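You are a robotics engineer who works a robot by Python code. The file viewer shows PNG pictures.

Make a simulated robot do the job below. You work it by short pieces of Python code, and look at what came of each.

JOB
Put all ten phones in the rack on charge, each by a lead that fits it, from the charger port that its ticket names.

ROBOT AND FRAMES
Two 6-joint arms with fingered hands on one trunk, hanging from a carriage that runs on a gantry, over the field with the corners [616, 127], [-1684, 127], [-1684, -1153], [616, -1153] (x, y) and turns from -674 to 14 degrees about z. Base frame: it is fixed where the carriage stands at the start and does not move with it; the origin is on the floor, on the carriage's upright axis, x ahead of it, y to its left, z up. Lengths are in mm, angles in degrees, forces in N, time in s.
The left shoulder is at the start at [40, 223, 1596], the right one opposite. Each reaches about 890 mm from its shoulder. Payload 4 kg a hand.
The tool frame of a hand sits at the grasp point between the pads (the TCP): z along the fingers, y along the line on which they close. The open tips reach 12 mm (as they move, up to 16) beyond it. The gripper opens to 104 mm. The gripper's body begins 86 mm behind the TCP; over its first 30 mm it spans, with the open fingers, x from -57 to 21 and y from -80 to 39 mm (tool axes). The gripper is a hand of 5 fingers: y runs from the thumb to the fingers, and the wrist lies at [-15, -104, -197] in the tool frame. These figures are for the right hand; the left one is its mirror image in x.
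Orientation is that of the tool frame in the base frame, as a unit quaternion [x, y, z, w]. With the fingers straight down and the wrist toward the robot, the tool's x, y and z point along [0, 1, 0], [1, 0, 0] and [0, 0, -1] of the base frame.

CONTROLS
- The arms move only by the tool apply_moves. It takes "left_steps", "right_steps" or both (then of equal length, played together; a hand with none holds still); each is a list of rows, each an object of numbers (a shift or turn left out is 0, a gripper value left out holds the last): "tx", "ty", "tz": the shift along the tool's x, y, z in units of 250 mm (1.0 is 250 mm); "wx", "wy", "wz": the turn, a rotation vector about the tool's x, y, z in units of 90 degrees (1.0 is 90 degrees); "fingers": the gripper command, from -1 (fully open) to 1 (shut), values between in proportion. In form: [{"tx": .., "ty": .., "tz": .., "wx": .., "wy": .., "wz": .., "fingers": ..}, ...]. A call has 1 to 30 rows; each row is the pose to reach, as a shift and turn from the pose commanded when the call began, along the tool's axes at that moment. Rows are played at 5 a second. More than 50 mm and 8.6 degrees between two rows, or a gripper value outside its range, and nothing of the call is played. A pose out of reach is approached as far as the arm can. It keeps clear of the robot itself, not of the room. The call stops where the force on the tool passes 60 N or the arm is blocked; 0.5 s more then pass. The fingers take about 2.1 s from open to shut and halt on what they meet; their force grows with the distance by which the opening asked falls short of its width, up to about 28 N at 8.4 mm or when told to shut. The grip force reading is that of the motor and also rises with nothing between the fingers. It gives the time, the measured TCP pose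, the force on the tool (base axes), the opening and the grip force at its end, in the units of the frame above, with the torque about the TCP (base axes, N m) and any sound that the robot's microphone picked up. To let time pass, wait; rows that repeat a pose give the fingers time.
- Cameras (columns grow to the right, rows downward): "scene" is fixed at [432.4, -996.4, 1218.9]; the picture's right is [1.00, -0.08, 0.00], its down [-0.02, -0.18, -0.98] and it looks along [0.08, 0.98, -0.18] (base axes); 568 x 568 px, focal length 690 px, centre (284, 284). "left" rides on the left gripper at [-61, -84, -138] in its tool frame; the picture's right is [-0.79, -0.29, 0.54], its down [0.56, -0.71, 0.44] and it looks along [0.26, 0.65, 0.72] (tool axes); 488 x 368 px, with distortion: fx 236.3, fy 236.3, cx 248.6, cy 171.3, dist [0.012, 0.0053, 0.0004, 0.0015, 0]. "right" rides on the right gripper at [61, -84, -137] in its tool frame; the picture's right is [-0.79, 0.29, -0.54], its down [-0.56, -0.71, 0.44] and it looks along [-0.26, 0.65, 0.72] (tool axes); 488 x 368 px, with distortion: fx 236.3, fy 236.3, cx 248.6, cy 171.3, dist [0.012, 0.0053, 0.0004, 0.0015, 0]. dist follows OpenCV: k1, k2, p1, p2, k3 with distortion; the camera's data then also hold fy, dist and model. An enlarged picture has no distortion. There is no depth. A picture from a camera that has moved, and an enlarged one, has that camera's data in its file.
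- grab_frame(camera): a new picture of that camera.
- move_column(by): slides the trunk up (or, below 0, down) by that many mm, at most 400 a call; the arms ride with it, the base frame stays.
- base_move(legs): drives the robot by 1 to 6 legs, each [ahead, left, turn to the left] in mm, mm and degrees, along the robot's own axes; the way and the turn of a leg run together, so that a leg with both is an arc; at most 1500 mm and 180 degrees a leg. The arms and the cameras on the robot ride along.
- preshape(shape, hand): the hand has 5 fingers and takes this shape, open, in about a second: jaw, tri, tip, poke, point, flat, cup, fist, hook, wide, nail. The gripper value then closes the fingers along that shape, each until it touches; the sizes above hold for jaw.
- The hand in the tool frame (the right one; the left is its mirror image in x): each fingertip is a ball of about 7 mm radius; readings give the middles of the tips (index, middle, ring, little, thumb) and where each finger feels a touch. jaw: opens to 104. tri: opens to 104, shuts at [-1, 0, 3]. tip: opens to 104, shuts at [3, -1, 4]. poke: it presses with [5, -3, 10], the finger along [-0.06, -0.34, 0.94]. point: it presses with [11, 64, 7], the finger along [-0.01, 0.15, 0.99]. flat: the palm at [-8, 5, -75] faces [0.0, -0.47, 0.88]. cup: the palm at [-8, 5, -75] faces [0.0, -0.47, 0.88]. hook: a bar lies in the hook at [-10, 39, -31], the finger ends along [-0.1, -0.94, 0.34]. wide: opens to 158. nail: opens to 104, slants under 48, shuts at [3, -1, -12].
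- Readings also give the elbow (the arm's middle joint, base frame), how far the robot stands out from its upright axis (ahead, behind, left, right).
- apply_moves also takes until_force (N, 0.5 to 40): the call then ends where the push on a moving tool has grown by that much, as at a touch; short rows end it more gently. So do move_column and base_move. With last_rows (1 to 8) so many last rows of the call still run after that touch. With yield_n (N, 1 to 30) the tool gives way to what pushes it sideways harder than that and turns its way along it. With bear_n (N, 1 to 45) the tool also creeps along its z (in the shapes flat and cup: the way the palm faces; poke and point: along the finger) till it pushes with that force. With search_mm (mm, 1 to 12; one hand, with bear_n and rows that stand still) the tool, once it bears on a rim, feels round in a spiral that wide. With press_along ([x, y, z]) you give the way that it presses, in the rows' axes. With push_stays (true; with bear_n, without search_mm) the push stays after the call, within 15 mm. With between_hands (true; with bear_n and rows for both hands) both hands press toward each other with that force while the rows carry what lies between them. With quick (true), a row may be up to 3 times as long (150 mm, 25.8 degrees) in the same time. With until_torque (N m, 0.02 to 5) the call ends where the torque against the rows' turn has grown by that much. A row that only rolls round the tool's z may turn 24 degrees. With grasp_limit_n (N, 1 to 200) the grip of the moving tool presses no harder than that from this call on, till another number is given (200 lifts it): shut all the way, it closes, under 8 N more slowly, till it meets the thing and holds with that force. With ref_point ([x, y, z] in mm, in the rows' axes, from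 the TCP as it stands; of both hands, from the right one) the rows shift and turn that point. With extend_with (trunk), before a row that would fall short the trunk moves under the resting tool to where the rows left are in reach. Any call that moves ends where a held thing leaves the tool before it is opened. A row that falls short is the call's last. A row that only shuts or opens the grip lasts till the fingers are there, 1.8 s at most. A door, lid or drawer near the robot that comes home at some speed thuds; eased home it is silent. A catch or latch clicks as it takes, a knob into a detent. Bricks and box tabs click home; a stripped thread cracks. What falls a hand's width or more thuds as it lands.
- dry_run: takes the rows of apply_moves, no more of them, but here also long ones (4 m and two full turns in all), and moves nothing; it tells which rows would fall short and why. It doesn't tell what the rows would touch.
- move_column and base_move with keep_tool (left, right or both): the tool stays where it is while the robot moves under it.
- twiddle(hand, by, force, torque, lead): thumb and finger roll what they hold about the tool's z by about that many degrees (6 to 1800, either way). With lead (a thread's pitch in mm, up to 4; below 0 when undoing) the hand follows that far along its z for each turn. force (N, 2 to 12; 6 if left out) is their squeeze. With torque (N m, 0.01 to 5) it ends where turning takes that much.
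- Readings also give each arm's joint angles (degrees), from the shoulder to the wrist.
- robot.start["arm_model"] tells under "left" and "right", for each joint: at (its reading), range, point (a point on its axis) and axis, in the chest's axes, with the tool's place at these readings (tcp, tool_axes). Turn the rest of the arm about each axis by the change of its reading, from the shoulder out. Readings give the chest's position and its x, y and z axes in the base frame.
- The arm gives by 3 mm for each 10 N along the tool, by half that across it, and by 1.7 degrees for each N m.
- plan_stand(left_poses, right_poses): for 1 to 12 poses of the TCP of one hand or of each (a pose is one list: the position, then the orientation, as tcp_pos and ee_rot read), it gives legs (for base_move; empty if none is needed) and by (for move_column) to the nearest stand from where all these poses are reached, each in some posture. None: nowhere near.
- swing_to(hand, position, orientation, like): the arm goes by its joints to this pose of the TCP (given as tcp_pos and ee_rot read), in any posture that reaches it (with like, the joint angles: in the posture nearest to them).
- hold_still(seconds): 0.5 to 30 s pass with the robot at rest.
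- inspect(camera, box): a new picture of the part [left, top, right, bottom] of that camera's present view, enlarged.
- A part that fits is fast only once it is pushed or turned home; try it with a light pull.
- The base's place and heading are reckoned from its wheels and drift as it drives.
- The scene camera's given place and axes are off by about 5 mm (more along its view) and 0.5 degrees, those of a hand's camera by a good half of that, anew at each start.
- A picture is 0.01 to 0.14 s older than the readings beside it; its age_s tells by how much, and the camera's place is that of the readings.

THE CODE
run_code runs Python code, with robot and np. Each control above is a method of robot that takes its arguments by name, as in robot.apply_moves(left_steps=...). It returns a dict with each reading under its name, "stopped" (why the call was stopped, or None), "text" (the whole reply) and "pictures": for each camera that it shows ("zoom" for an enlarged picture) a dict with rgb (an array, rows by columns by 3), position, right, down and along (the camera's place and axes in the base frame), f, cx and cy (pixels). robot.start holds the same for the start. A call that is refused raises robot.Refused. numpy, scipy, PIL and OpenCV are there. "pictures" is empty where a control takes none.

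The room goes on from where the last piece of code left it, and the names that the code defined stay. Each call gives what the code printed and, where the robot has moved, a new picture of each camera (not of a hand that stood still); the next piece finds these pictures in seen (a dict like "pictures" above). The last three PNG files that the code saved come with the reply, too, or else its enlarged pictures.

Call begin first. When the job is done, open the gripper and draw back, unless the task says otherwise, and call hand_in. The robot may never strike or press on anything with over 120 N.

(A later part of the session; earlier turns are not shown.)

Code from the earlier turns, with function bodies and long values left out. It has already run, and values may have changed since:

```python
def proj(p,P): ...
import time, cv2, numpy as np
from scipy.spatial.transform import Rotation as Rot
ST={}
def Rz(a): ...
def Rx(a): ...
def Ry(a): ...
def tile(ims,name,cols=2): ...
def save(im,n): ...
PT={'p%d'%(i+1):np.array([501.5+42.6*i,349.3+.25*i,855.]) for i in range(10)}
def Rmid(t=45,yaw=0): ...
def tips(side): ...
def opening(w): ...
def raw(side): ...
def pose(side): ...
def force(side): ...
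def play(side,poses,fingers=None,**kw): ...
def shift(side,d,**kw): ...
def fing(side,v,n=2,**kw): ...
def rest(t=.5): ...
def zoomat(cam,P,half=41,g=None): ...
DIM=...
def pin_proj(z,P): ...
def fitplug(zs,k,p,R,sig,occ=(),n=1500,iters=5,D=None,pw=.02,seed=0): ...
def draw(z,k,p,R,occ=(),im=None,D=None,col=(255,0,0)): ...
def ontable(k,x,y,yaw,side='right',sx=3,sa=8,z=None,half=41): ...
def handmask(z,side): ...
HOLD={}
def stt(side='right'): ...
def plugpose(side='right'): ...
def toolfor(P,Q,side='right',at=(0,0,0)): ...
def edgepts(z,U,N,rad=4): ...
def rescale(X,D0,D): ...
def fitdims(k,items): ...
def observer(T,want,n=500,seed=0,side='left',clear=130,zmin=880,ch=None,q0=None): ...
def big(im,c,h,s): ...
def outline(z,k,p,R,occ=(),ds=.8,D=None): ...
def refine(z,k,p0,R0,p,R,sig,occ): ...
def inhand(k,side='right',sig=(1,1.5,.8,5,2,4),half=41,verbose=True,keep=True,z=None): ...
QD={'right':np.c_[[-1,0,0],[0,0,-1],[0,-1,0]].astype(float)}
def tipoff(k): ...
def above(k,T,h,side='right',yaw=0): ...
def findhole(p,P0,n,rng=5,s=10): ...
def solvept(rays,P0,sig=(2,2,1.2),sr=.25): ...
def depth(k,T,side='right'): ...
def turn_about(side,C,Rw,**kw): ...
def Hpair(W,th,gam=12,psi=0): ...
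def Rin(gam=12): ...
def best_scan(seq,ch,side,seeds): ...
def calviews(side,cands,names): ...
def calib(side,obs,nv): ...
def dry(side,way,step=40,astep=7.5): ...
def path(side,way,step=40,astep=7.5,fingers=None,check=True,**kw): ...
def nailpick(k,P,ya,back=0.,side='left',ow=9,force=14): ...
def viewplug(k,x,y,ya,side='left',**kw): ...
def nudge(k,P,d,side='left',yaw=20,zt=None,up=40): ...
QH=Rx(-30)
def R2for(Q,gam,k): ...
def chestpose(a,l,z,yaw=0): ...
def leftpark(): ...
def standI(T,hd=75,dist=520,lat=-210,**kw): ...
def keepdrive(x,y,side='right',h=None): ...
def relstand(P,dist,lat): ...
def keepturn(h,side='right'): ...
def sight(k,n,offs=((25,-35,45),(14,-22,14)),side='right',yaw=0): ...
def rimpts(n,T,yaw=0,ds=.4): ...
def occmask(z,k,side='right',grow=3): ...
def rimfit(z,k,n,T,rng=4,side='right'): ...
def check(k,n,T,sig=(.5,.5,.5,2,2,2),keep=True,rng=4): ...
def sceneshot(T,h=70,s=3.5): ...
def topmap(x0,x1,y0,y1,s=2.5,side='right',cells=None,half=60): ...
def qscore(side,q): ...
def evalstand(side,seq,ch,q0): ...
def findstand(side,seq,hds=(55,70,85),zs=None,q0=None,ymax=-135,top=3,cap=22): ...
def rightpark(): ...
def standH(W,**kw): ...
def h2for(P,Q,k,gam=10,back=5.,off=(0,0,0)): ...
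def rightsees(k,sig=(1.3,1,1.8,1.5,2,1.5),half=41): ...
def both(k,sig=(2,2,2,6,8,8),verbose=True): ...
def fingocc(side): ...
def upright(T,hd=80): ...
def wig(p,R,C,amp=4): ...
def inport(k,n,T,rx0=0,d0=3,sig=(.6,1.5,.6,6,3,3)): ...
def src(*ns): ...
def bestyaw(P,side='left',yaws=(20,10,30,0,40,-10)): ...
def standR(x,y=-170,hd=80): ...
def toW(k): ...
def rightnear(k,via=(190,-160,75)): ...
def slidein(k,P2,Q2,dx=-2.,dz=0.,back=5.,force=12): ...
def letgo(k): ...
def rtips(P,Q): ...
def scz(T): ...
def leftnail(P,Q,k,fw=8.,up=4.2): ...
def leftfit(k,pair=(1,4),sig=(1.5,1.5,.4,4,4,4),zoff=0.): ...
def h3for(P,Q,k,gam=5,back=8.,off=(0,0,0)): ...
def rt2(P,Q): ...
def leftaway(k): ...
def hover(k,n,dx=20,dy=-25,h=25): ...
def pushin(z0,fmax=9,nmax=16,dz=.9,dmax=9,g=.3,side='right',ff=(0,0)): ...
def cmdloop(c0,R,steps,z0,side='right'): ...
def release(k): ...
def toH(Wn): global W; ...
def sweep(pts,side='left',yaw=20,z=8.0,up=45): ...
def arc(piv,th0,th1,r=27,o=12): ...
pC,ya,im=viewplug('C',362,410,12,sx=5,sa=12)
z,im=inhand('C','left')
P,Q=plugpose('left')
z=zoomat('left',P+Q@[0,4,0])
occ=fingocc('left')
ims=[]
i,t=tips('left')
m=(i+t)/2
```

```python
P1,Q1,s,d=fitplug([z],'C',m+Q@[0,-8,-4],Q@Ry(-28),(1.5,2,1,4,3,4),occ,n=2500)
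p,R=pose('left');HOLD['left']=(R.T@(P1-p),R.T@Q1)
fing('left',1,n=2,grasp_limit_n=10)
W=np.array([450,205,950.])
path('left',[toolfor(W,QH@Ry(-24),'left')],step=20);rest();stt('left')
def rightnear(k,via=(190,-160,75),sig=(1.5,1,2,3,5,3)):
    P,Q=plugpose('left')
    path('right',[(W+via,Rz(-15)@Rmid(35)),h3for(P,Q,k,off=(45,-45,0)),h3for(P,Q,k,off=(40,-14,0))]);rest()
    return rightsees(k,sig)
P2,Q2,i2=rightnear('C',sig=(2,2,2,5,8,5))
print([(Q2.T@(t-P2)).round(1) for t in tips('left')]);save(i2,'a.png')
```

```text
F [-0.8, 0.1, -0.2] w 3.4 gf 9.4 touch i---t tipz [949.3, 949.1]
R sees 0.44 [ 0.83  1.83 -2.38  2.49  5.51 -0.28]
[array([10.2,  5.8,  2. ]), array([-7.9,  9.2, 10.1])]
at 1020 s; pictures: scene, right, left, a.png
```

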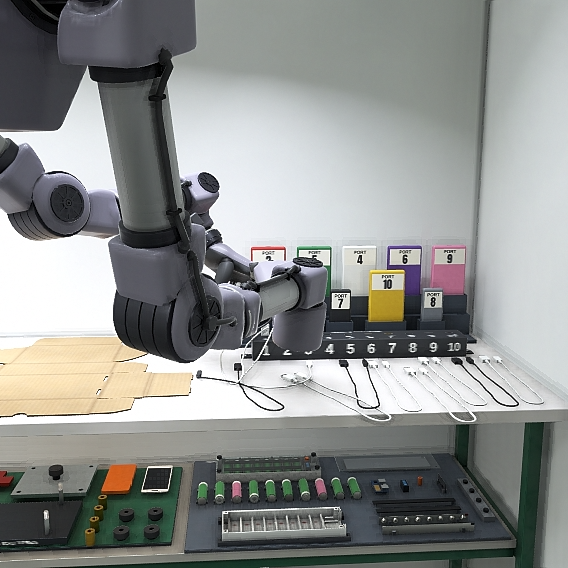

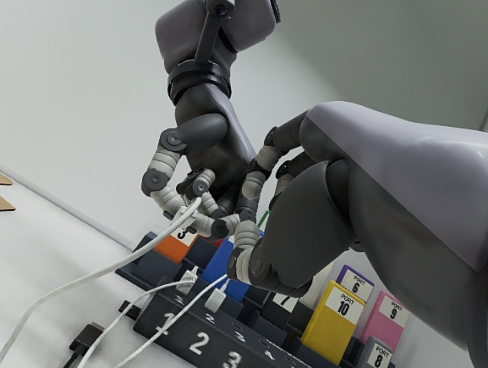

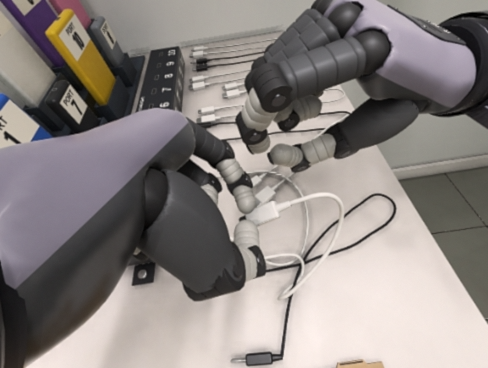

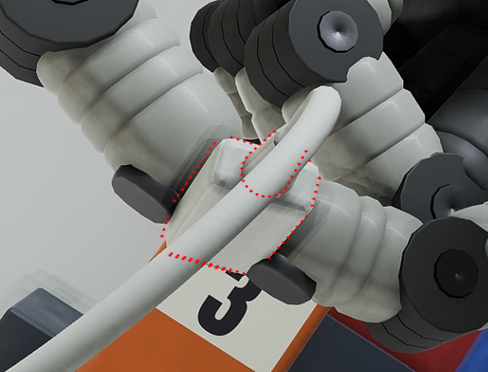

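```python
def rfit(k,P,Q,sig=(1.2,1,1.5,2,3,2),half=41,n=2000):
    zr=zoomat('right',P,half);handmask(zr,'right');occ=fingocc('right')+fingocc('left')
    P2,Q2,s,d=fitplug([zr],k,P,Q,sig,occ,n=n);print('R %.2f'%s,d,'rtips',rt2(P2,Q2));return P2,Q2,draw(zr,k,P2,Q2,occ)
def slide3(k,P2,Q2,back=8.):
    r=path('right',[h3for(P2,Q2,k,back=back,off=(0,-9,0)),h3for(P2,Q2,k,back=back)],step=5,until_force=3);rest();stt('right')
    if r['stopped']: print(r['stopped'])
    return rfit(k,P2,Q2)
P3,Q3,i1=slide3('C',P2,Q2)
zl=zoomat('left',P3+Q3@[0,4,0]);handmask(zl,'left');occ=fingocc('right')+fingocc('left')
Pl,Ql,s,d=fitplug([zl],'C',P3,Q3,(1.5,1.5,1,2,2,2),occ);print(s,d)
tile([i1,draw(zl,'C',Pl,Ql,occ)],'a.png')
```

```text
F [0.4, -0.2, -0.5] w 17.3 gf 0.1 touch None tipz [967.2, 937.6]
R 0.65 [ 0.13  0.79  0.35  0.48  0.32 -0.58] rtips [[2.9, -9.3, 17.0], [-2.0, -9.1, -16.3]]
0.6451433862135204 [-0.01 -1.82 -0.35 -1.47 -1.85 -0.2 ]
at 1023 s; pictures: scene, right, a.png
```

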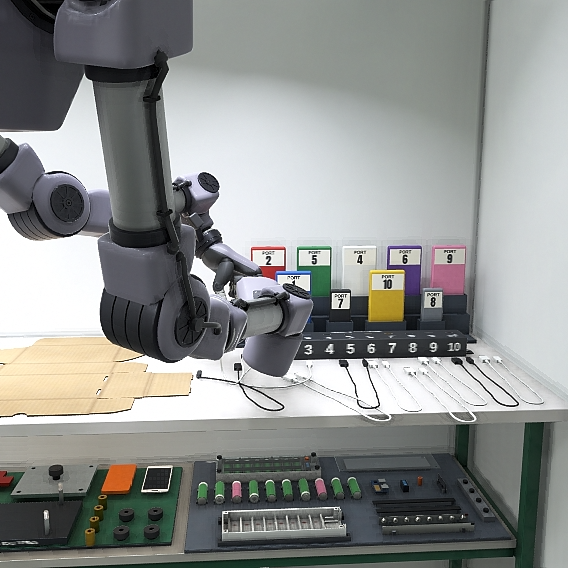

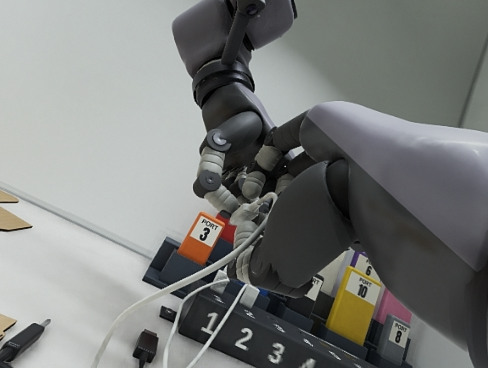

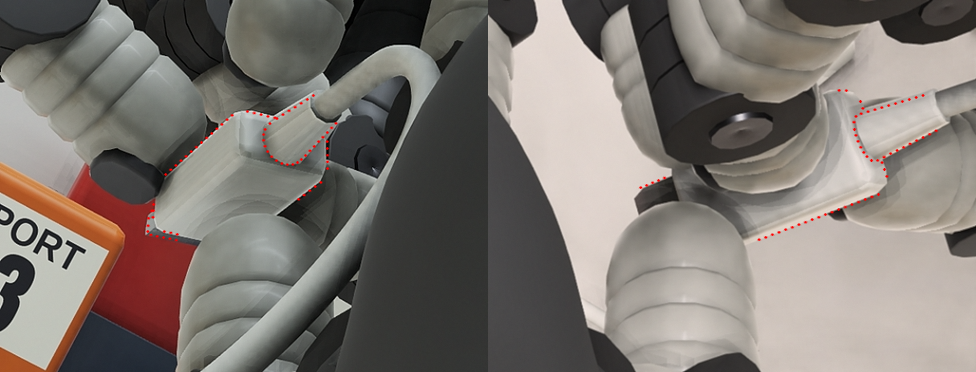

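```python
def close3(k,P,Q,back=8.):
    path('right',[h3for(P,Q,k,back=back,off=(0,0,0))],step=3);rest()
    fing('right',1,n=4,grasp_limit_n=8);fing('right',1,n=4,grasp_limit_n=200);stt('right');print(rt2(P,Q))
    p,R=pose('right');HOLD['right']=(R.T@(P-p),R.T@Q)
    i,t=tips('right')
    ok=ST['right_grip_force']>4 and np.linalg.norm(i-t)>DIM[k]['t']+8
    if not ok: raise RuntimeError('pinch doubtful')
def both3(k,sig=(1.5,1.5,.6,3,5,3)):
    P,Q=plugpose('right');i,t=tips('right');P=P+Q[:,2]*(((i+t)/2-P)@Q[:,2]+.3)
    zl=zoomat('left',P+Q@[0,4,0]);zr=zoomat('right',P);handmask(zl,'left');handmask(zr,'right');occ=fingocc('right')+fingocc('left')
    P1,Q1,s,d=fitplug([zl],k,P,Q,sig,occ,n=2500);P1,Q1,d,sd,fr=refine(zl,k,P,Q,P1,Q1,sig,occ)
    P2,Q2,s2,d2=fitplug([zr],k,P1,Q1,(1,.7,1.,1.5,2,1.5),occ)
    p,R=pose('right');print('L %.2f'%s,d,'R %.2f'%s2,d2,'rtips',rt2(P2,Q2));HOLD['right']=(R.T@(P2-p),R.T@Q2)
    return [draw(zl,k,P1,Q1,occ),draw(zr,k,P2,Q2,occ)]
close3('C',(P3+Pl)/2,Q3)
fing('left',opening(17),n=4);stt('right')
tile(both3('C'),'a.png')
```

```text
F [-0.2, 0.7, 0.9] w 1.3 gf 12.3 touch i---t tipz [957.1, 943.8]
[[-0.9, -7.9, 7.2], [0.8, -8.4, -9.3]]
F [-0.9, -0.2, -1.1] w 1.0 gf 12.9 touch i---t tipz [958.3, 943.8]
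L 0.70 [ 0.05 -1.16  0.04  0.34 -3.05  0.01] R 0.66 [-0.36  0.49 -0.55  1.18 -1.71 -1.9 ] rtips [[2.1, -8.4, 8.5], [0.9, -8.1, -8.1]]
at 1029 s; pictures: scene, right, left, a.png
```

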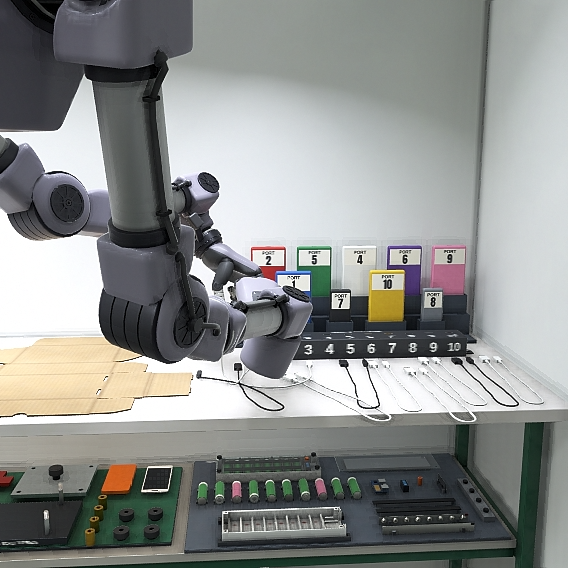

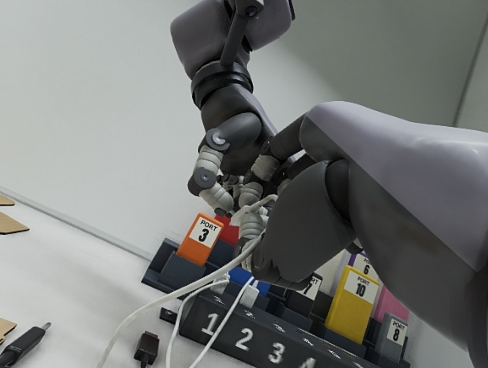

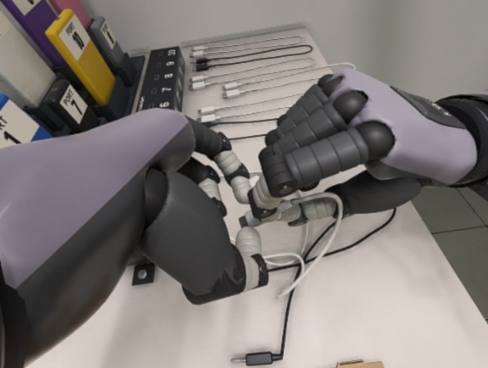

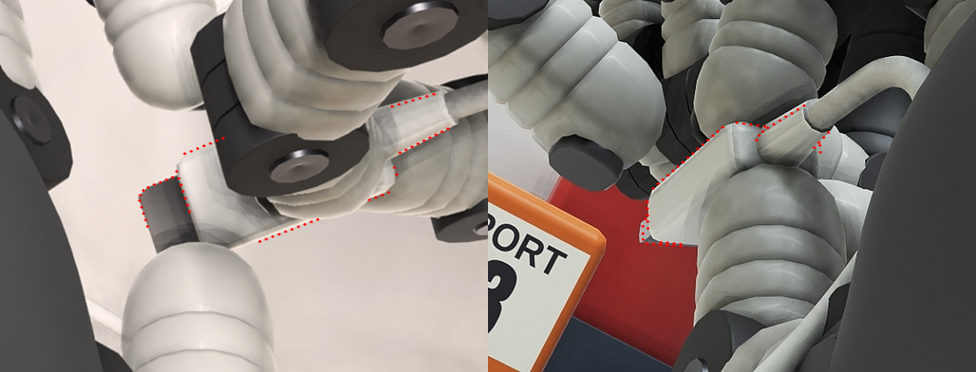

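```python
leftaway('C');i0=both3('C',sig=(1,1,.6,2,3,2))
def hover(k,n,dx=20,dy=-25,h=25,cy=-165,cx=None):
    T=PT[n].copy()
    leftpark();upright(T)
    P,Q=plugpose()
    if T[2]+h+25>P[2]: path('right',[toolfor(np.array([P[0]+20,P[1]+40,T[2]+h+30]),Q)])
    keepdrive(T[0]-350 if cx is None else cx,cy)
    P,Q=plugpose();path('right',[above(k,np.array([T[0]+dx,(P[1]+T[1])/2,T[2]]),max(45,h)),above(k,T+[dx,dy,0],h)],step=25);rest();stt('right')
    z,im=inhand(k,sig=(.7,.7,.7,3,2,2))
    X,s,im2=findhole(zoomat('right',T),T,n);print(X,round(s,2),X-T)
    return X,s,[im,im2]
X,s,ims=hover('C','f1')
tile(i0+ims,'a.png')
```

```text
L 0.67 [ 1.04  1.12 -0.17 -1.44 -4.16  1.61] R 0.69 [-0.23  0.15  0.29  0.86  0.23 -1.3 ] rtips [[1.8, -10.0, 7.5], [-0.5, -9.4, -9.1]]
F [-0.3, -0.5, -0.3] w 0.1 gf 13.0 touch i---t tipz [1031.7, 1032.0]
fit 0.72 moved [ 0.67 -0.01 -0.96 -1.45 -2.22 -0.22] sd [0.3 0.6 0.2 0.3 1.2 0.4] tips in plug [ 0.5 -9.1  7.1] [ 0.7 -8.9 -9.4]
[565.95 431.1  979.3 ] 0.95 [-0.35  0.4   0.  ]
at 1056 s; pictures: scene, right, left, a.png
```

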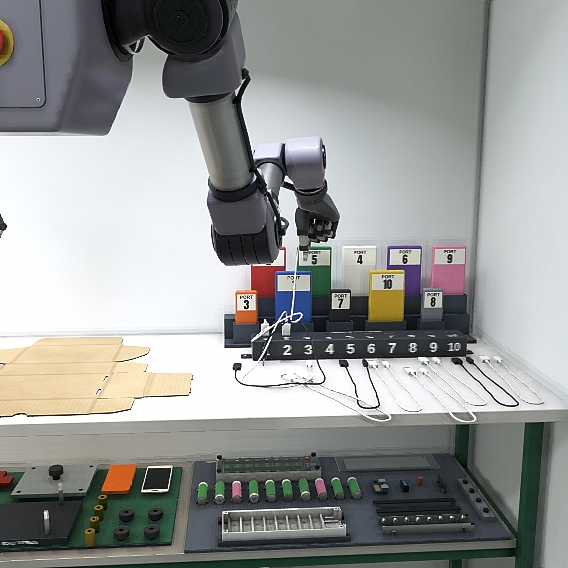

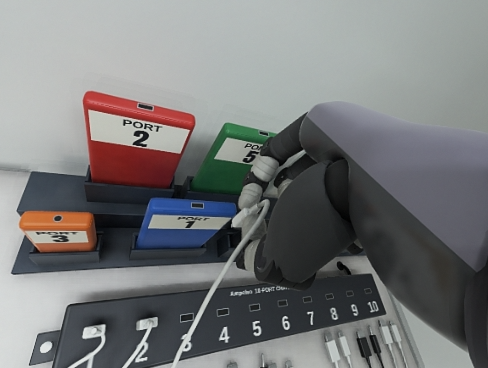

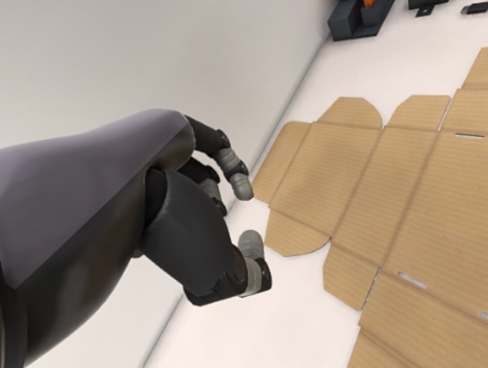

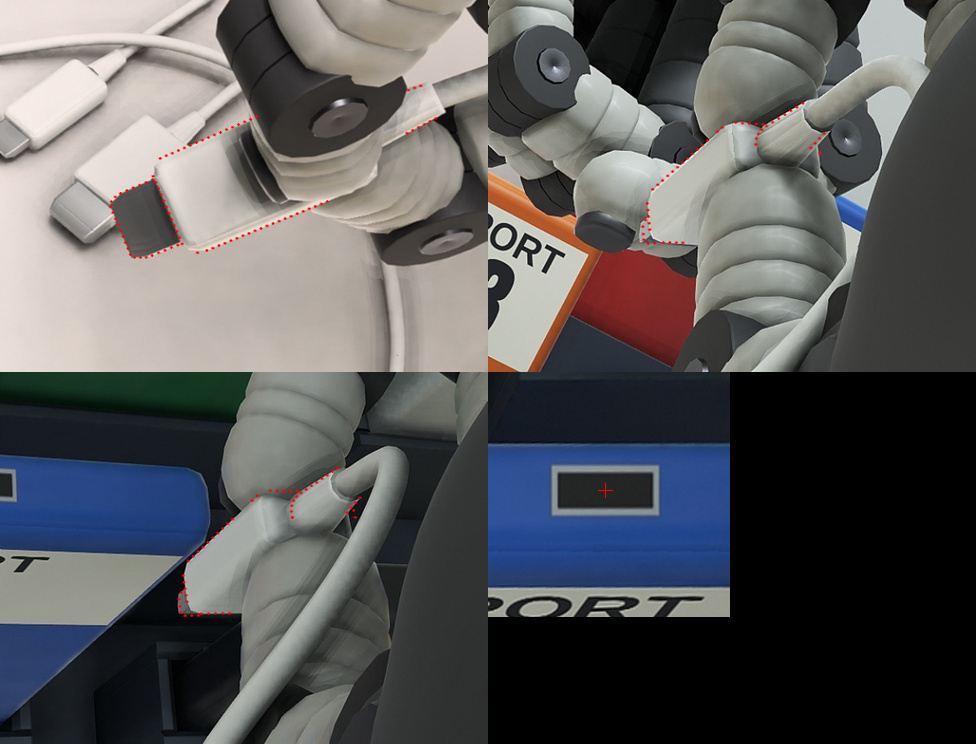

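```python
def align(k,n,T,h=2.2,iters=3):
    r=path('right',[above(k,T,16),above(k,T,4.5)],step=6,until_force=3);rest()
    if r['stopped']: stt('right');raise RuntimeError('touch on the way')
    for j in range(iters):
        T,e,im=check(k,n,T,rng=4 if j==0 else 2)
        P,Q=plugpose();tl=np.degrees(Rot.from_matrix(Q@QD['right'].T).as_rotvec())
        if k=='P': tl[2]=0
        if j>0 and np.abs(e[:2]).max()<.6 and np.abs(tl).max()<1.6: break
        if j<iters-1: path('right',[above(k,T,h)],step=2);rest()
    return T,e,im
k,n='C','f1'
T,e,im=align(k,n,X.copy())
tile([im,sceneshot(T)],'a.png')
```

```text
plugfit 0.75 rim 1.04 vis 0.62 T [566.35 432.05 979.3 ] tip-T [-0.93 -1.11  5.07] tilt [-0.3  0.4  1.1]
plugfit 0.75 rim 0.90 vis 0.59 T [565.95 432.2  979.3 ] tip-T [ 0.24 -0.46  2.03] tilt [-0.1  0.1  0.7]
at 1064 s; pictures: scene, right, a.png
```

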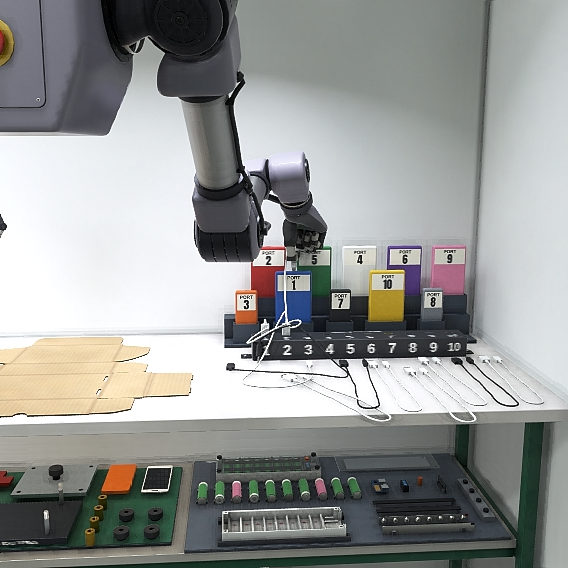

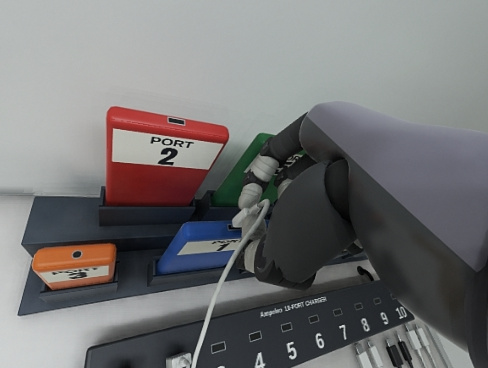

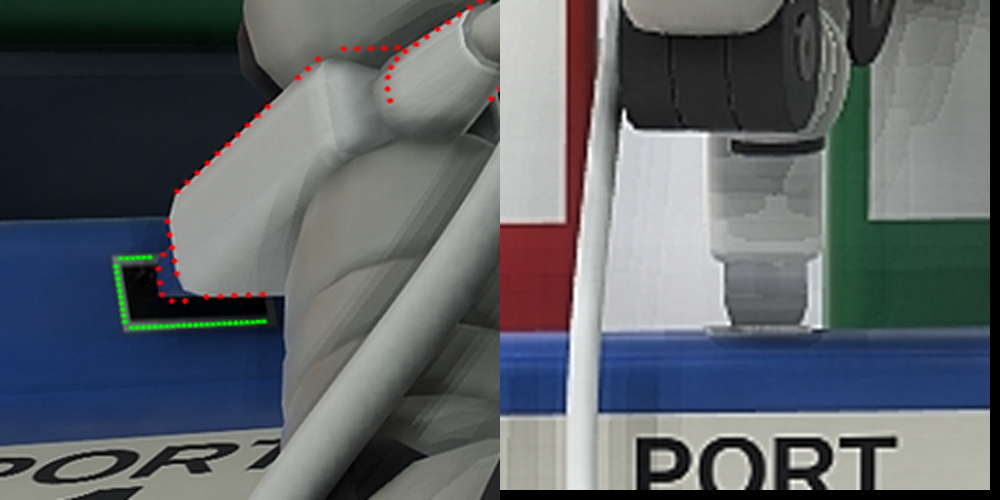

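```python
def push(fmax,nmax=24,dz=.9,g=.35,side='right',ffy=0.,verbose=True):
    c,R=pose(side);c=c.copy();c0=c.copy();q0=raw(side)[0];F=force(side)*1.;log=[];snap=False
    for i in range(nmax):
        dd=lambda f:np.clip(g*np.sign(f)*max(abs(f)-.5,0),-.8,.8)
        c=c+[dd(F[0]),dd(F[1])+(ffy if F[2]>2 else 0),-dz]
        r=play(side,[(c,R)]*3);F=force(side);q=raw(side)[0];log.append('%.1f/%.1f:(%.0f,%.0f,%.1f)'%(c0[2]-c[2],q0[2]-q[2],*F))
        if r.get('heard'): snap='snap' in str(r.get('heard')) or 'click' in str(r.get('heard'))
        if snap or F[2]>fmax: break
    if verbose: print(' '.join(log),'| lat',(c-c0)[:2].round(1),'gf',ST[side+'_grip_force'])
    return snap,F
def peek(T):
    z=zoomat('right',T+[0,0,12]);return [big(z['rgb'],proj(z,T+[0,0,10]),150,1.6),sceneshot(T)]
print(push(4.5,dz=.7))
tile(peek(T),'a.png')
```

```text
0.7/0.5:(0,-0,1.4) 1.4/1.2:(-1,-0,2.0) 2.1/-0.4:(-1,-0,3.3) 2.8/0.0:(0,0,3.5) 3.5/1.0:(-0,-0,4.2) 4.2/1.1:(-1,-0,5.4) | lat [-0.2 -0. ] gf 28.5
(False, array([-1.1, -0.5,  5.4]))
at 1071 s; pictures: scene, a.png
```

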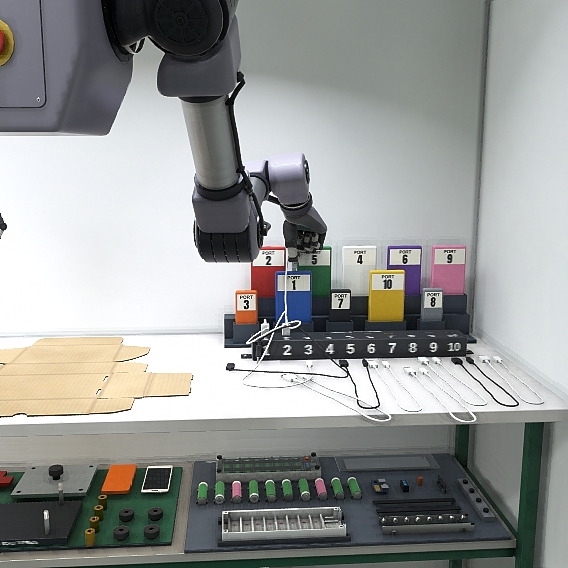

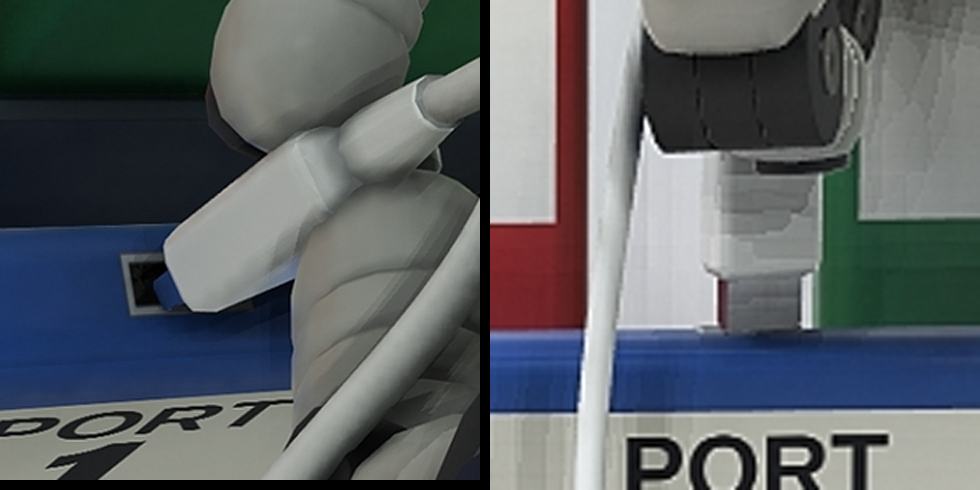

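```python
print(ST['right_fingertips'][0],ST['right_fingertips'][4],ST['right_grip_width'])
fing('right',1,n=2,grasp_limit_n=12);stt('right');print(ST['right_fingertips'][0],ST['right_fingertips'][4])
shift('right',[0,0,8],step=2);rest();stt('right');print(ST['right_fingertips'][0],ST['right_fingertips'][4])
def rollfit(k,ros=(-40,-20,0,20,40),sig=(1.2,1.5,1,4,8,4)):
    P,Q=plugpose('right');z=zoomat('right',P+Q@[0,4,0]);handmask(z,'right');occ=fingocc('right');out=[];i,t=tips('right');m=(i+t)/2
    P0=m+Q@[0,(P-m)@Q[:,1],0]
    for ro in ros:
        P1,Q1,s,d=fitplug([z],k,P0,Q@Ry(ro),sig,occ,n=2000);out.append((s,ro,P1,Q1));print(ro,round(s,2),d,rt2(P1,Q1))
    s,ro,P1,Q1=max(out,key=lambda o:o[0]);p,R=z['tool'];HOLD['right']=(R.T@(P1-p),R.T@Q1)
    return draw(z,k,P1,Q1,occ)
tile([rollfit('C'),sceneshot(T)],'a.png')
```

```text
[6.0, 4.3, -12.6] [-5.8, -7.6, -14.6] 0.1
F [-0.1, 0.2, 5.3] w 0.1 gf 13.0 touch i---t tipz [1005.0, 1005.2]
[6.0, 4.3, -12.6] [-5.8, -7.6, -14.6]
F [-0.3, 0.0, 0.2] w 0.1 gf 5.6 touch i---t tipz [1010.6, 1010.8]
[5.6, 5.2, -10.3] [-2.2, -10.5, -11.9]
-40 0.5 [-0.12  0.04  2.72  5.42  2.09 -2.21] [[6.4, -6.7, 4.5], [-5.4, -8.6, -8.5]]
-20 0.66 [-1.36 -0.5   1.06  1.76 16.7  -2.53] [[3.0, -6.3, 8.3], [0.7, -7.3, -9.1]]
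0 0.71 [-1.22  0.13  0.86  1.1  -0.79 -0.33] [[2.0, -7.2, 8.0], [0.5, -7.8, -9.5]]
20 0.66 [ -1.03   1.71   0.44   3.23 -12.77  -2.5 ] [[0.9, -8.5, 8.6], [1.8, -9.6, -9.0]]
40 0.46 [-1.1   0.64  0.05 -0.52  7.18 -0.34] [[-4.9, -8.0, 6.5], [7.2, -8.0, -6.4]]
at 1079 s; pictures: scene, right, a.png
```

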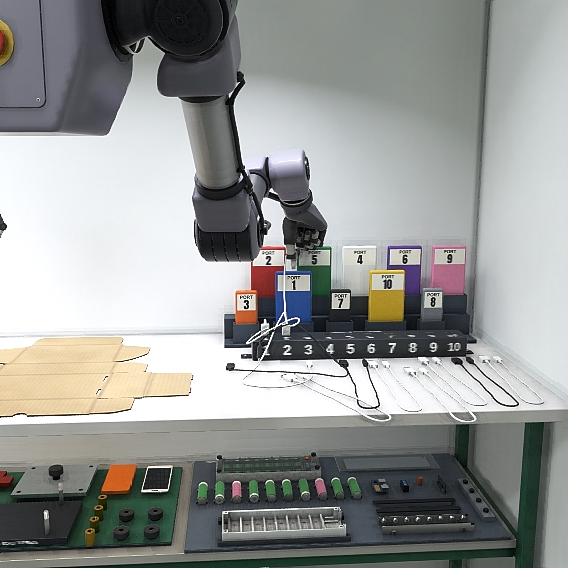

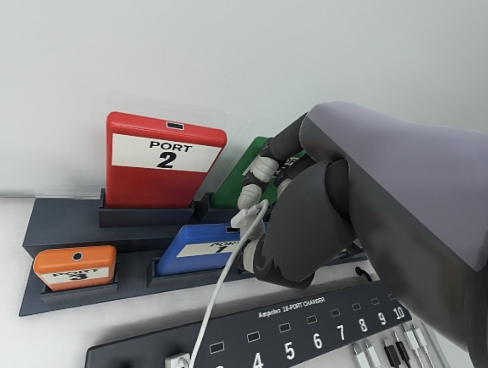

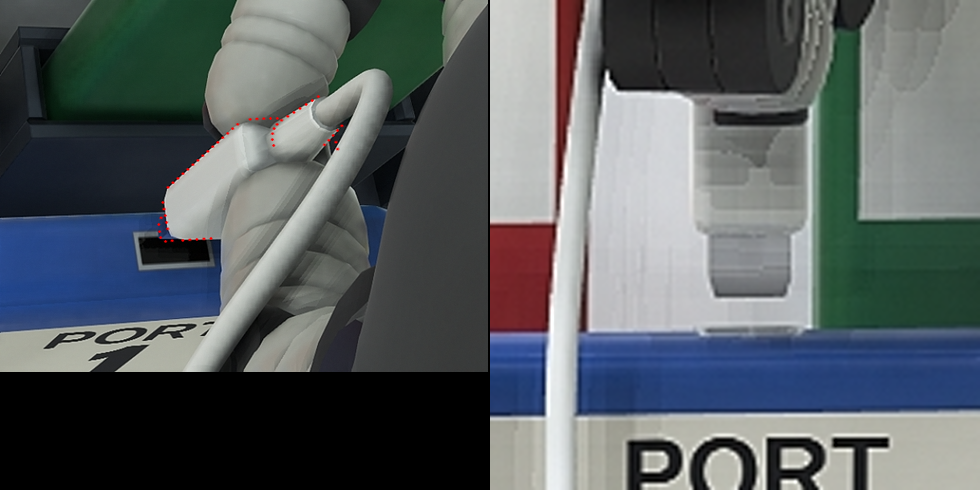

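```python
fing('right',1,n=2,grasp_limit_n=13)
def align2(k,n,T,h=2.,iters=4):
    for j in range(iters):
        T,e,im=check(k,n,T,sig=(.7,.7,.7,2,3,2),rng=2.5)
        P,Q=plugpose();tl=np.degrees(Rot.from_matrix(Q@QD['right'].T).as_rotvec())
        if j>0 and np.abs(e[:2]).max()<.6 and np.abs(tl).max()<1.6: break
        if j<iters-1: path('right',[above(k,T,h)],step=2);rest()
    return T,e,im
T,e,im=align2(k,n,T,h=2.5)
s0=sceneshot(T)
print(push(3.5,dz=.7),ST['right_fingertips'][0],ST['right_fingertips'][4])
tile([im,s0]+peek(T),'a.png')
```

```text
plugfit 0.72 rim 1.05 vis 0.62 T [565.8  431.45 979.3 ] tip-T [-0.88  0.02  5.63] tilt [ 1.  -0.3  0.7]
plugfit 0.74 rim 0.96 vis 0.59 T [565.8 432.3 979.3] tip-T [ 0.34 -0.65  2.69] tilt [-0.3 -0.6 -0.8]
plugfit 0.73 rim 0.92 vis 0.56 T [565.75 433.15 979.3 ] tip-T [ 0.34 -0.76  2.6 ] tilt [ 0.  -0.5 -0.8]
plugfit 0.72 rim 0.92 vis 0.54 T [565.95 433.65 979.3 ] tip-T [ 0.22 -0.78  2.62] tilt [-0.3 -0.9  0.6]
0.7/0.3:(0,0,1.9) 1.4/2.1:(0,-0,2.0) 2.1/2.0:(0,-0,2.5) 2.8/2.0:(0,-1,2.8) 3.5/2.2:(-1,-1,4.0) | lat [ 0.  -0.1] gf 13.3
(False, array([-0.8, -1.2,  4. ])) [6.2, 4.6, -11.6] [-2.6, -10.5, -13.3]
at 1091 s; pictures: scene, right, a.png
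```

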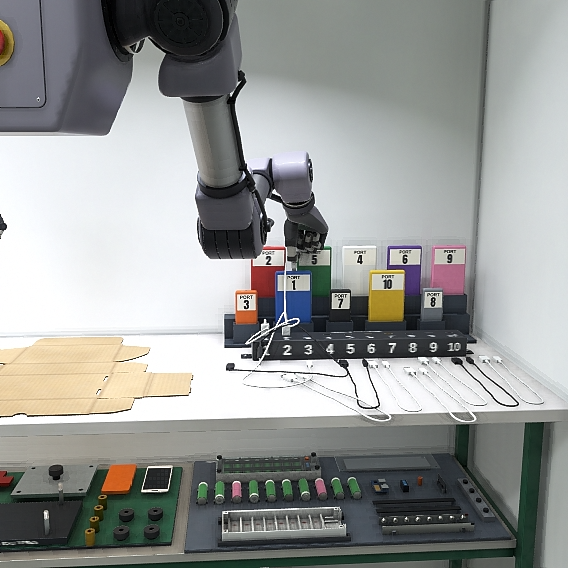

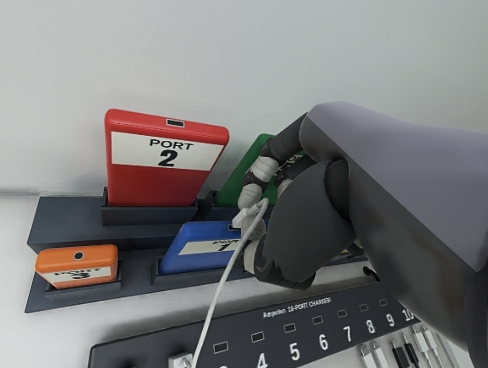

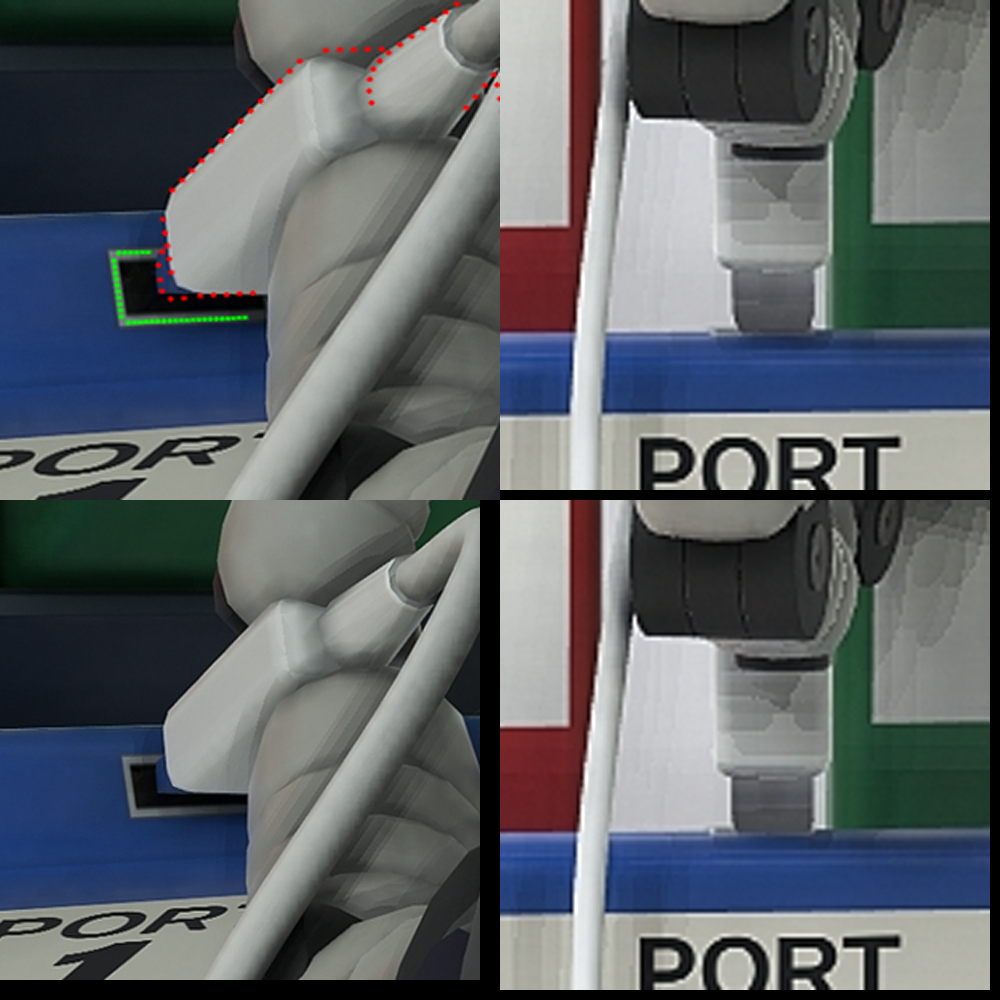

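```python
shift('right',[0,-1.5,9],step=2);rest();stt('right')
OFF0=np.array([5.5,0,-.7])
def scrim(n,off=OFF0,z=None,s=6,hw=34,hh=14):
    T=PT[n];z=z or zoomat('scene',T+[0,0,15],48);u,v=proj(z,T+off)
    M=np.array([[s,0,-(u-.5)*s+hw*s],[0,s,-(v-.5)*s+hh*s]]);im=cv2.warpAffine(z['rgb'],M,(2*hw*s,2*hh*s),flags=cv2.INTER_CUBIC)
    for d in((-1,0),(1,0),(0,-1),(0,1)):
        c=np.array([hw*s,hh*s]);L=np.array([hw*s,hh*s]);cv2.line(im,tuple((c+np.array(d)*(L-25)).tolist()),tuple((c+np.array(d)*L).tolist()),(255,0,0),1)
    cv2.putText(im,n,(4,16),0,.6,(0,255,0),2);return im
tile([scrim(n) for n in ['f3','f1','f7','f10','f8','f2','f5','f4','f6','f9','p3','p4','p6','p8','p10']],'a.png',3)
```

```text
F [0.1, -0.3, -1.0] w 0.1 gf 6.3 touch i---t tipz [1014.0, 1013.3]
at 1095 s; pictures: scene, right, a.png
```

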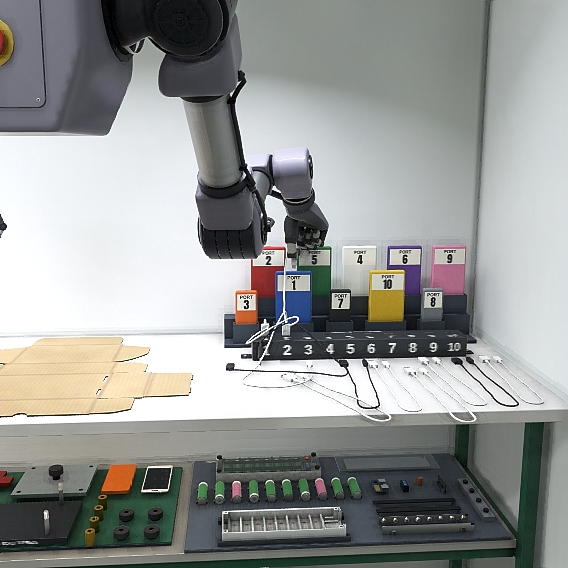

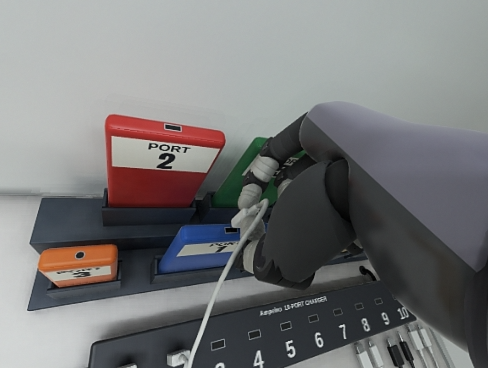

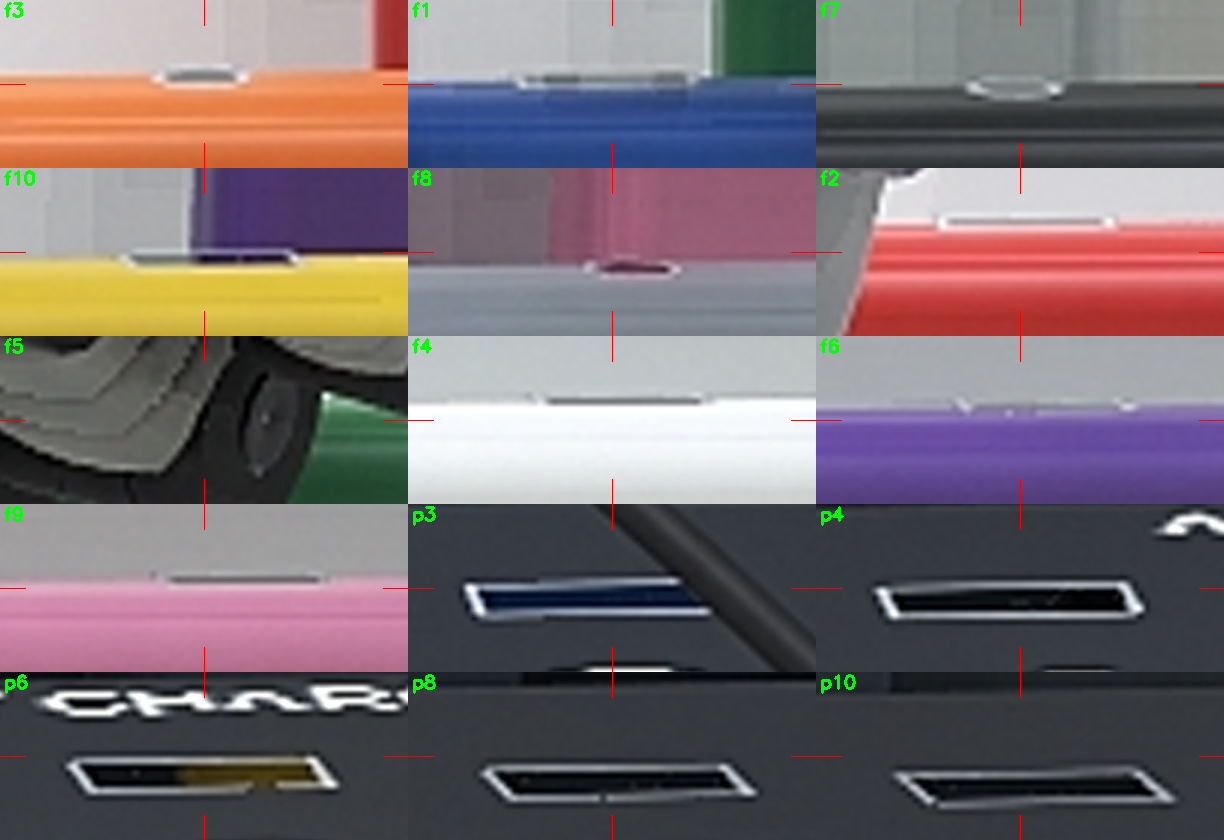

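```python
_o=dict(f3=(-.2,.4),f1=(-.3,.25),f7=(-.3,-.25),f10=(.45,-.4),f8=(1.2,-.95),f2=(.4,1.8),f5=(.4,1.5),f4=(.6,1.15),f6=(1.6,.9),f9=(2.5,.55))
for i in range(1,11): _o['p%d'%i]=(-.75+.235*(i-3),-.5-.19*(i-3))
SOFF={n:OFF0+[a,0,b] for n,(a,b) in _o.items()}
def scenefit(k,n,sig=(1.5,2.5),P=None,Q=None):
    T=PT[n];z=dict(zoomat('scene',T+[0,0,15],48));z['position']=np.array(z['position'])-SOFF[n]
    if P is None: P,Q=plugpose()
    z['mask']=np.zeros(z['rgb'].shape[:2],np.uint8)
    v=int(proj(z,P+Q@[0,-1,0])[1]);z['mask'][:v]=1
    P1,Q1,s,d=fitplug([z],k,P,Q,(sig[0],sig[1],.01,.01,1,1.5),(),n=1500,pw=.01)
    tip=P1+Q1@tipoff(k);e=tip-T;sc=5
    u,v=proj(z,T+[0,0,8]);hw,hh=48,42
    M=np.array([[sc,0,-(u-.5)*sc+hw*sc],[0,sc,-(v-.5)*sc+hh*sc]]);im=cv2.warpAffine(z['rgb'],M,(2*hw*sc,2*hh*sc),flags=cv2.INTER_CUBIC)
    U=outline(z,k,P1,Q1,(),ds=1.)[0]
    for q in U: cv2.circle(im,(int((q[0]-u)*sc+hw*sc),int((q[1]-v)*sc+hh*sc)),1,(255,0,0),-1)
    q=proj(z,T);cv2.drawMarker(im,(int((q[0]-u)*sc+hw*sc),int((q[1]-v)*sc+hh*sc)),(0,255,0),0,9,1)
    print('scene %.2f'%s,'dx %.1f h %.1f'%(e[0],e[2]),'est h %.1f'%depth(k,T)[2],'tilt y %.1f'%np.degrees(Rot.from_matrix(Q1@QD['right'].T).as_rotvec())[1])
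    return e,s,im
e,s,im=scenefit(k,n)
tile([im,zoomat('scene',np.array([540,300,890]),80)['rgb']],'a.png')
```

```text
scene 0.70 dx 0.6 h 5.4 est h 8.0 tilt y 1.7
at 1098 s; pictures: a.png
```

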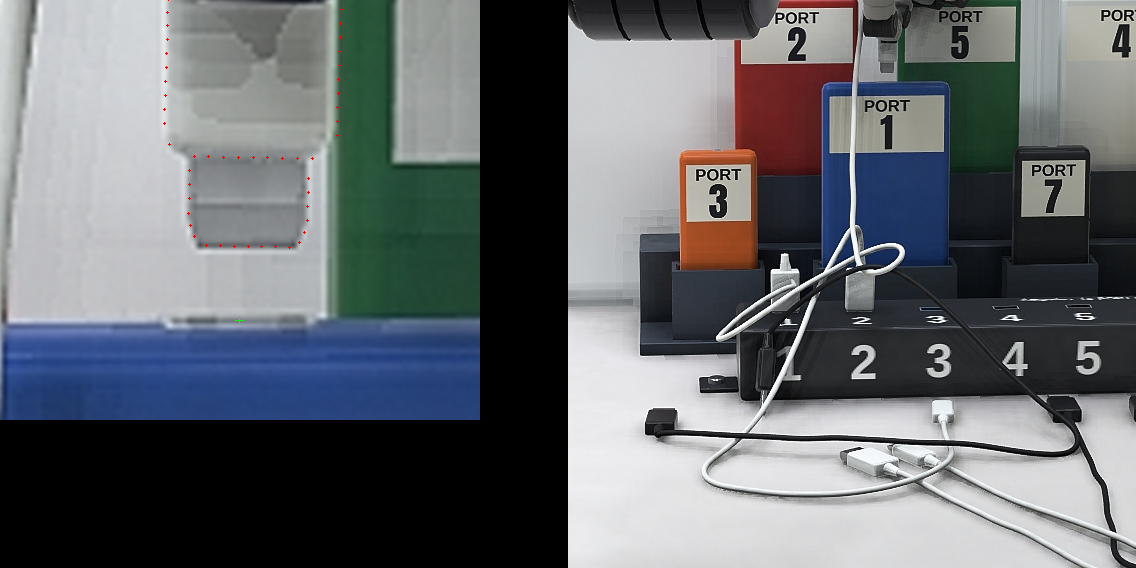

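```python
def check3(k,n,T,rng=3,usescene=True,sig=(.6,.6,.6,2,3,2)):
    z,im=inhand(k,sig=sig,verbose=False);P,Q=z['fit'];tip=P+Q@tipoff(k);T=np.array(T,float);es=None;ims=None
    if usescene:
        es,ss,ims=scenefit(k,n,P=P+(PT[n]-T),Q=Q)
        if ss>.4:
            d=T-z['position'];T=T+d*((tip[2]-es[2])-T[2])/d[2]
        else: es=None
    T2,s,X,fr=rimfit(z,k,n,T,rng)
    for u in pin_proj(z,X)[0]: cv2.circle(im,(int((u[0]-.5)*16),int((u[1]-.5)*16)),10,(0,255,0),-1,cv2.LINE_AA,4)
    tl=np.degrees(Rot.from_matrix(Q@QD['right'].T).as_rotvec());e=tip-T2
    print('  hand: plug %.2f rim %.2f vis %.2f'%(z['score'],s,fr),'T-PT',(T2-PT[n]).round(1),'e',e.round(1),'tilt',tl.round(1))
    if s<.3: T2=T;e=tip-T
    if es is not None:
        ex=.5*(e[0]+es[0]) if s>=.3 else es[0];T2=T2+[e[0]-ex,0,0];e[0]=ex
    return T2,e,tl,[big(im,proj(z,tip+[0,0,6]),105,2)]+([ims] if ims is not None else [])
def align3(k,n,T,h=2.2,iters=4,usescene=True):
    for j in range(iters):
        T,e,tl,ims=check3(k,n,T,usescene=usescene)
        if k=='P': tl[2]=0
        if j>0 and np.abs(e[:2]).max()<.55 and np.abs(tl).max()<1.8 and e[2]<h+1.2: break
        if j<iters-1:
            r=path('right',[above(k,T,h,yaw=PYAW if k=='P' else 0)],step=2,until_force=3);rest()
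    return T,e,ims
PYAW=0
T,e,ims=align3(k,n,PT[n]+[0,1,2.])
tile(ims,'a.png')
```

```text
scene 0.75 dx 0.5 h 5.6 est h 8.3 tilt y 1.6
  hand: plug 0.75 rim 1.16 vis 0.75 T-PT [-1.2  0.1  2.7] e [0.7 0.5 5.6] tilt [-0.2  0.5 -0.1]
scene 0.77 dx 0.1 h 2.3 est h 5.0 tilt y 2.4
  hand: plug 0.73 rim 0.95 vis 0.54 T-PT [-1.2  0.6  2.6] e [ 0.1 -0.5  2.3] tilt [-0.1  0.3 -0.1]
at 1104 s; pictures: scene, right, a.png
```

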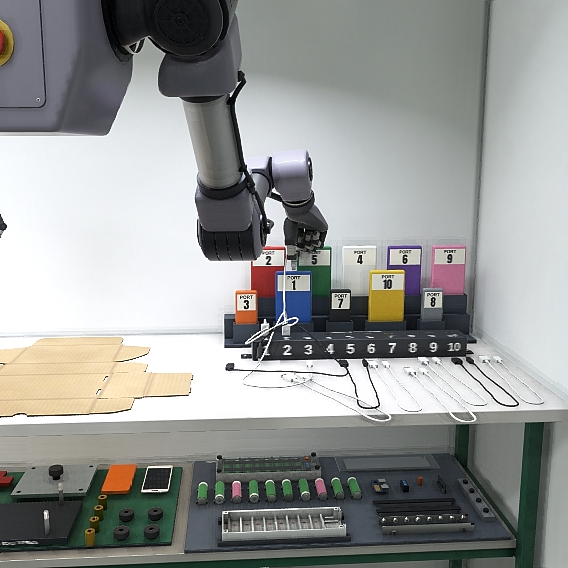

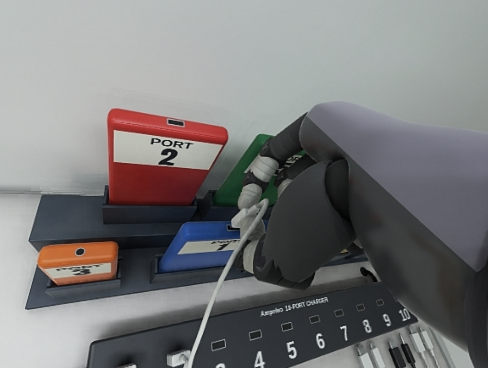

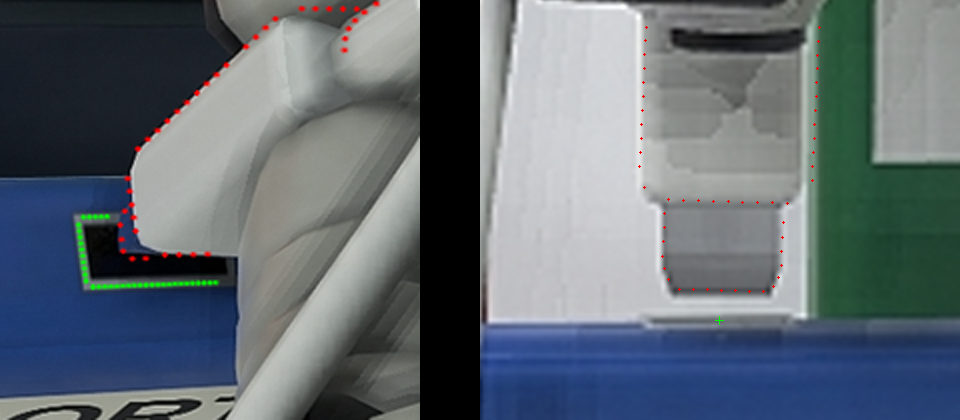

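```python
shift('right',[-e[0],-e[1],-e[2]+1],step=1)
print(push(5.5,dz=.7),ST['right_fingertips'][0],ST['right_fingertips'][4])
tile(peek(T),'a.png')
```

```text
0.7/0.5:(-1,0,1.5) 1.4/2.7:(0,-1,2.0) 2.1/2.7:(-1,-0,2.8) 2.8/2.9:(-0,-0,3.2) 3.5/3.3:(-1,-0,3.7) 4.2/3.3:(-0,0,3.1) 4.9/4.0:(-0,-0,4.8) 5.6/2.7:(-0,-1,5.7) | lat [-0.3 -0.1] gf 13.2
(False, array([-0.2, -0.9,  5.7])) [6.2, 4.6, -11.6] [-1.9, -9.3, -12.0]
at 1113 s; pictures: scene, right, a.png
```

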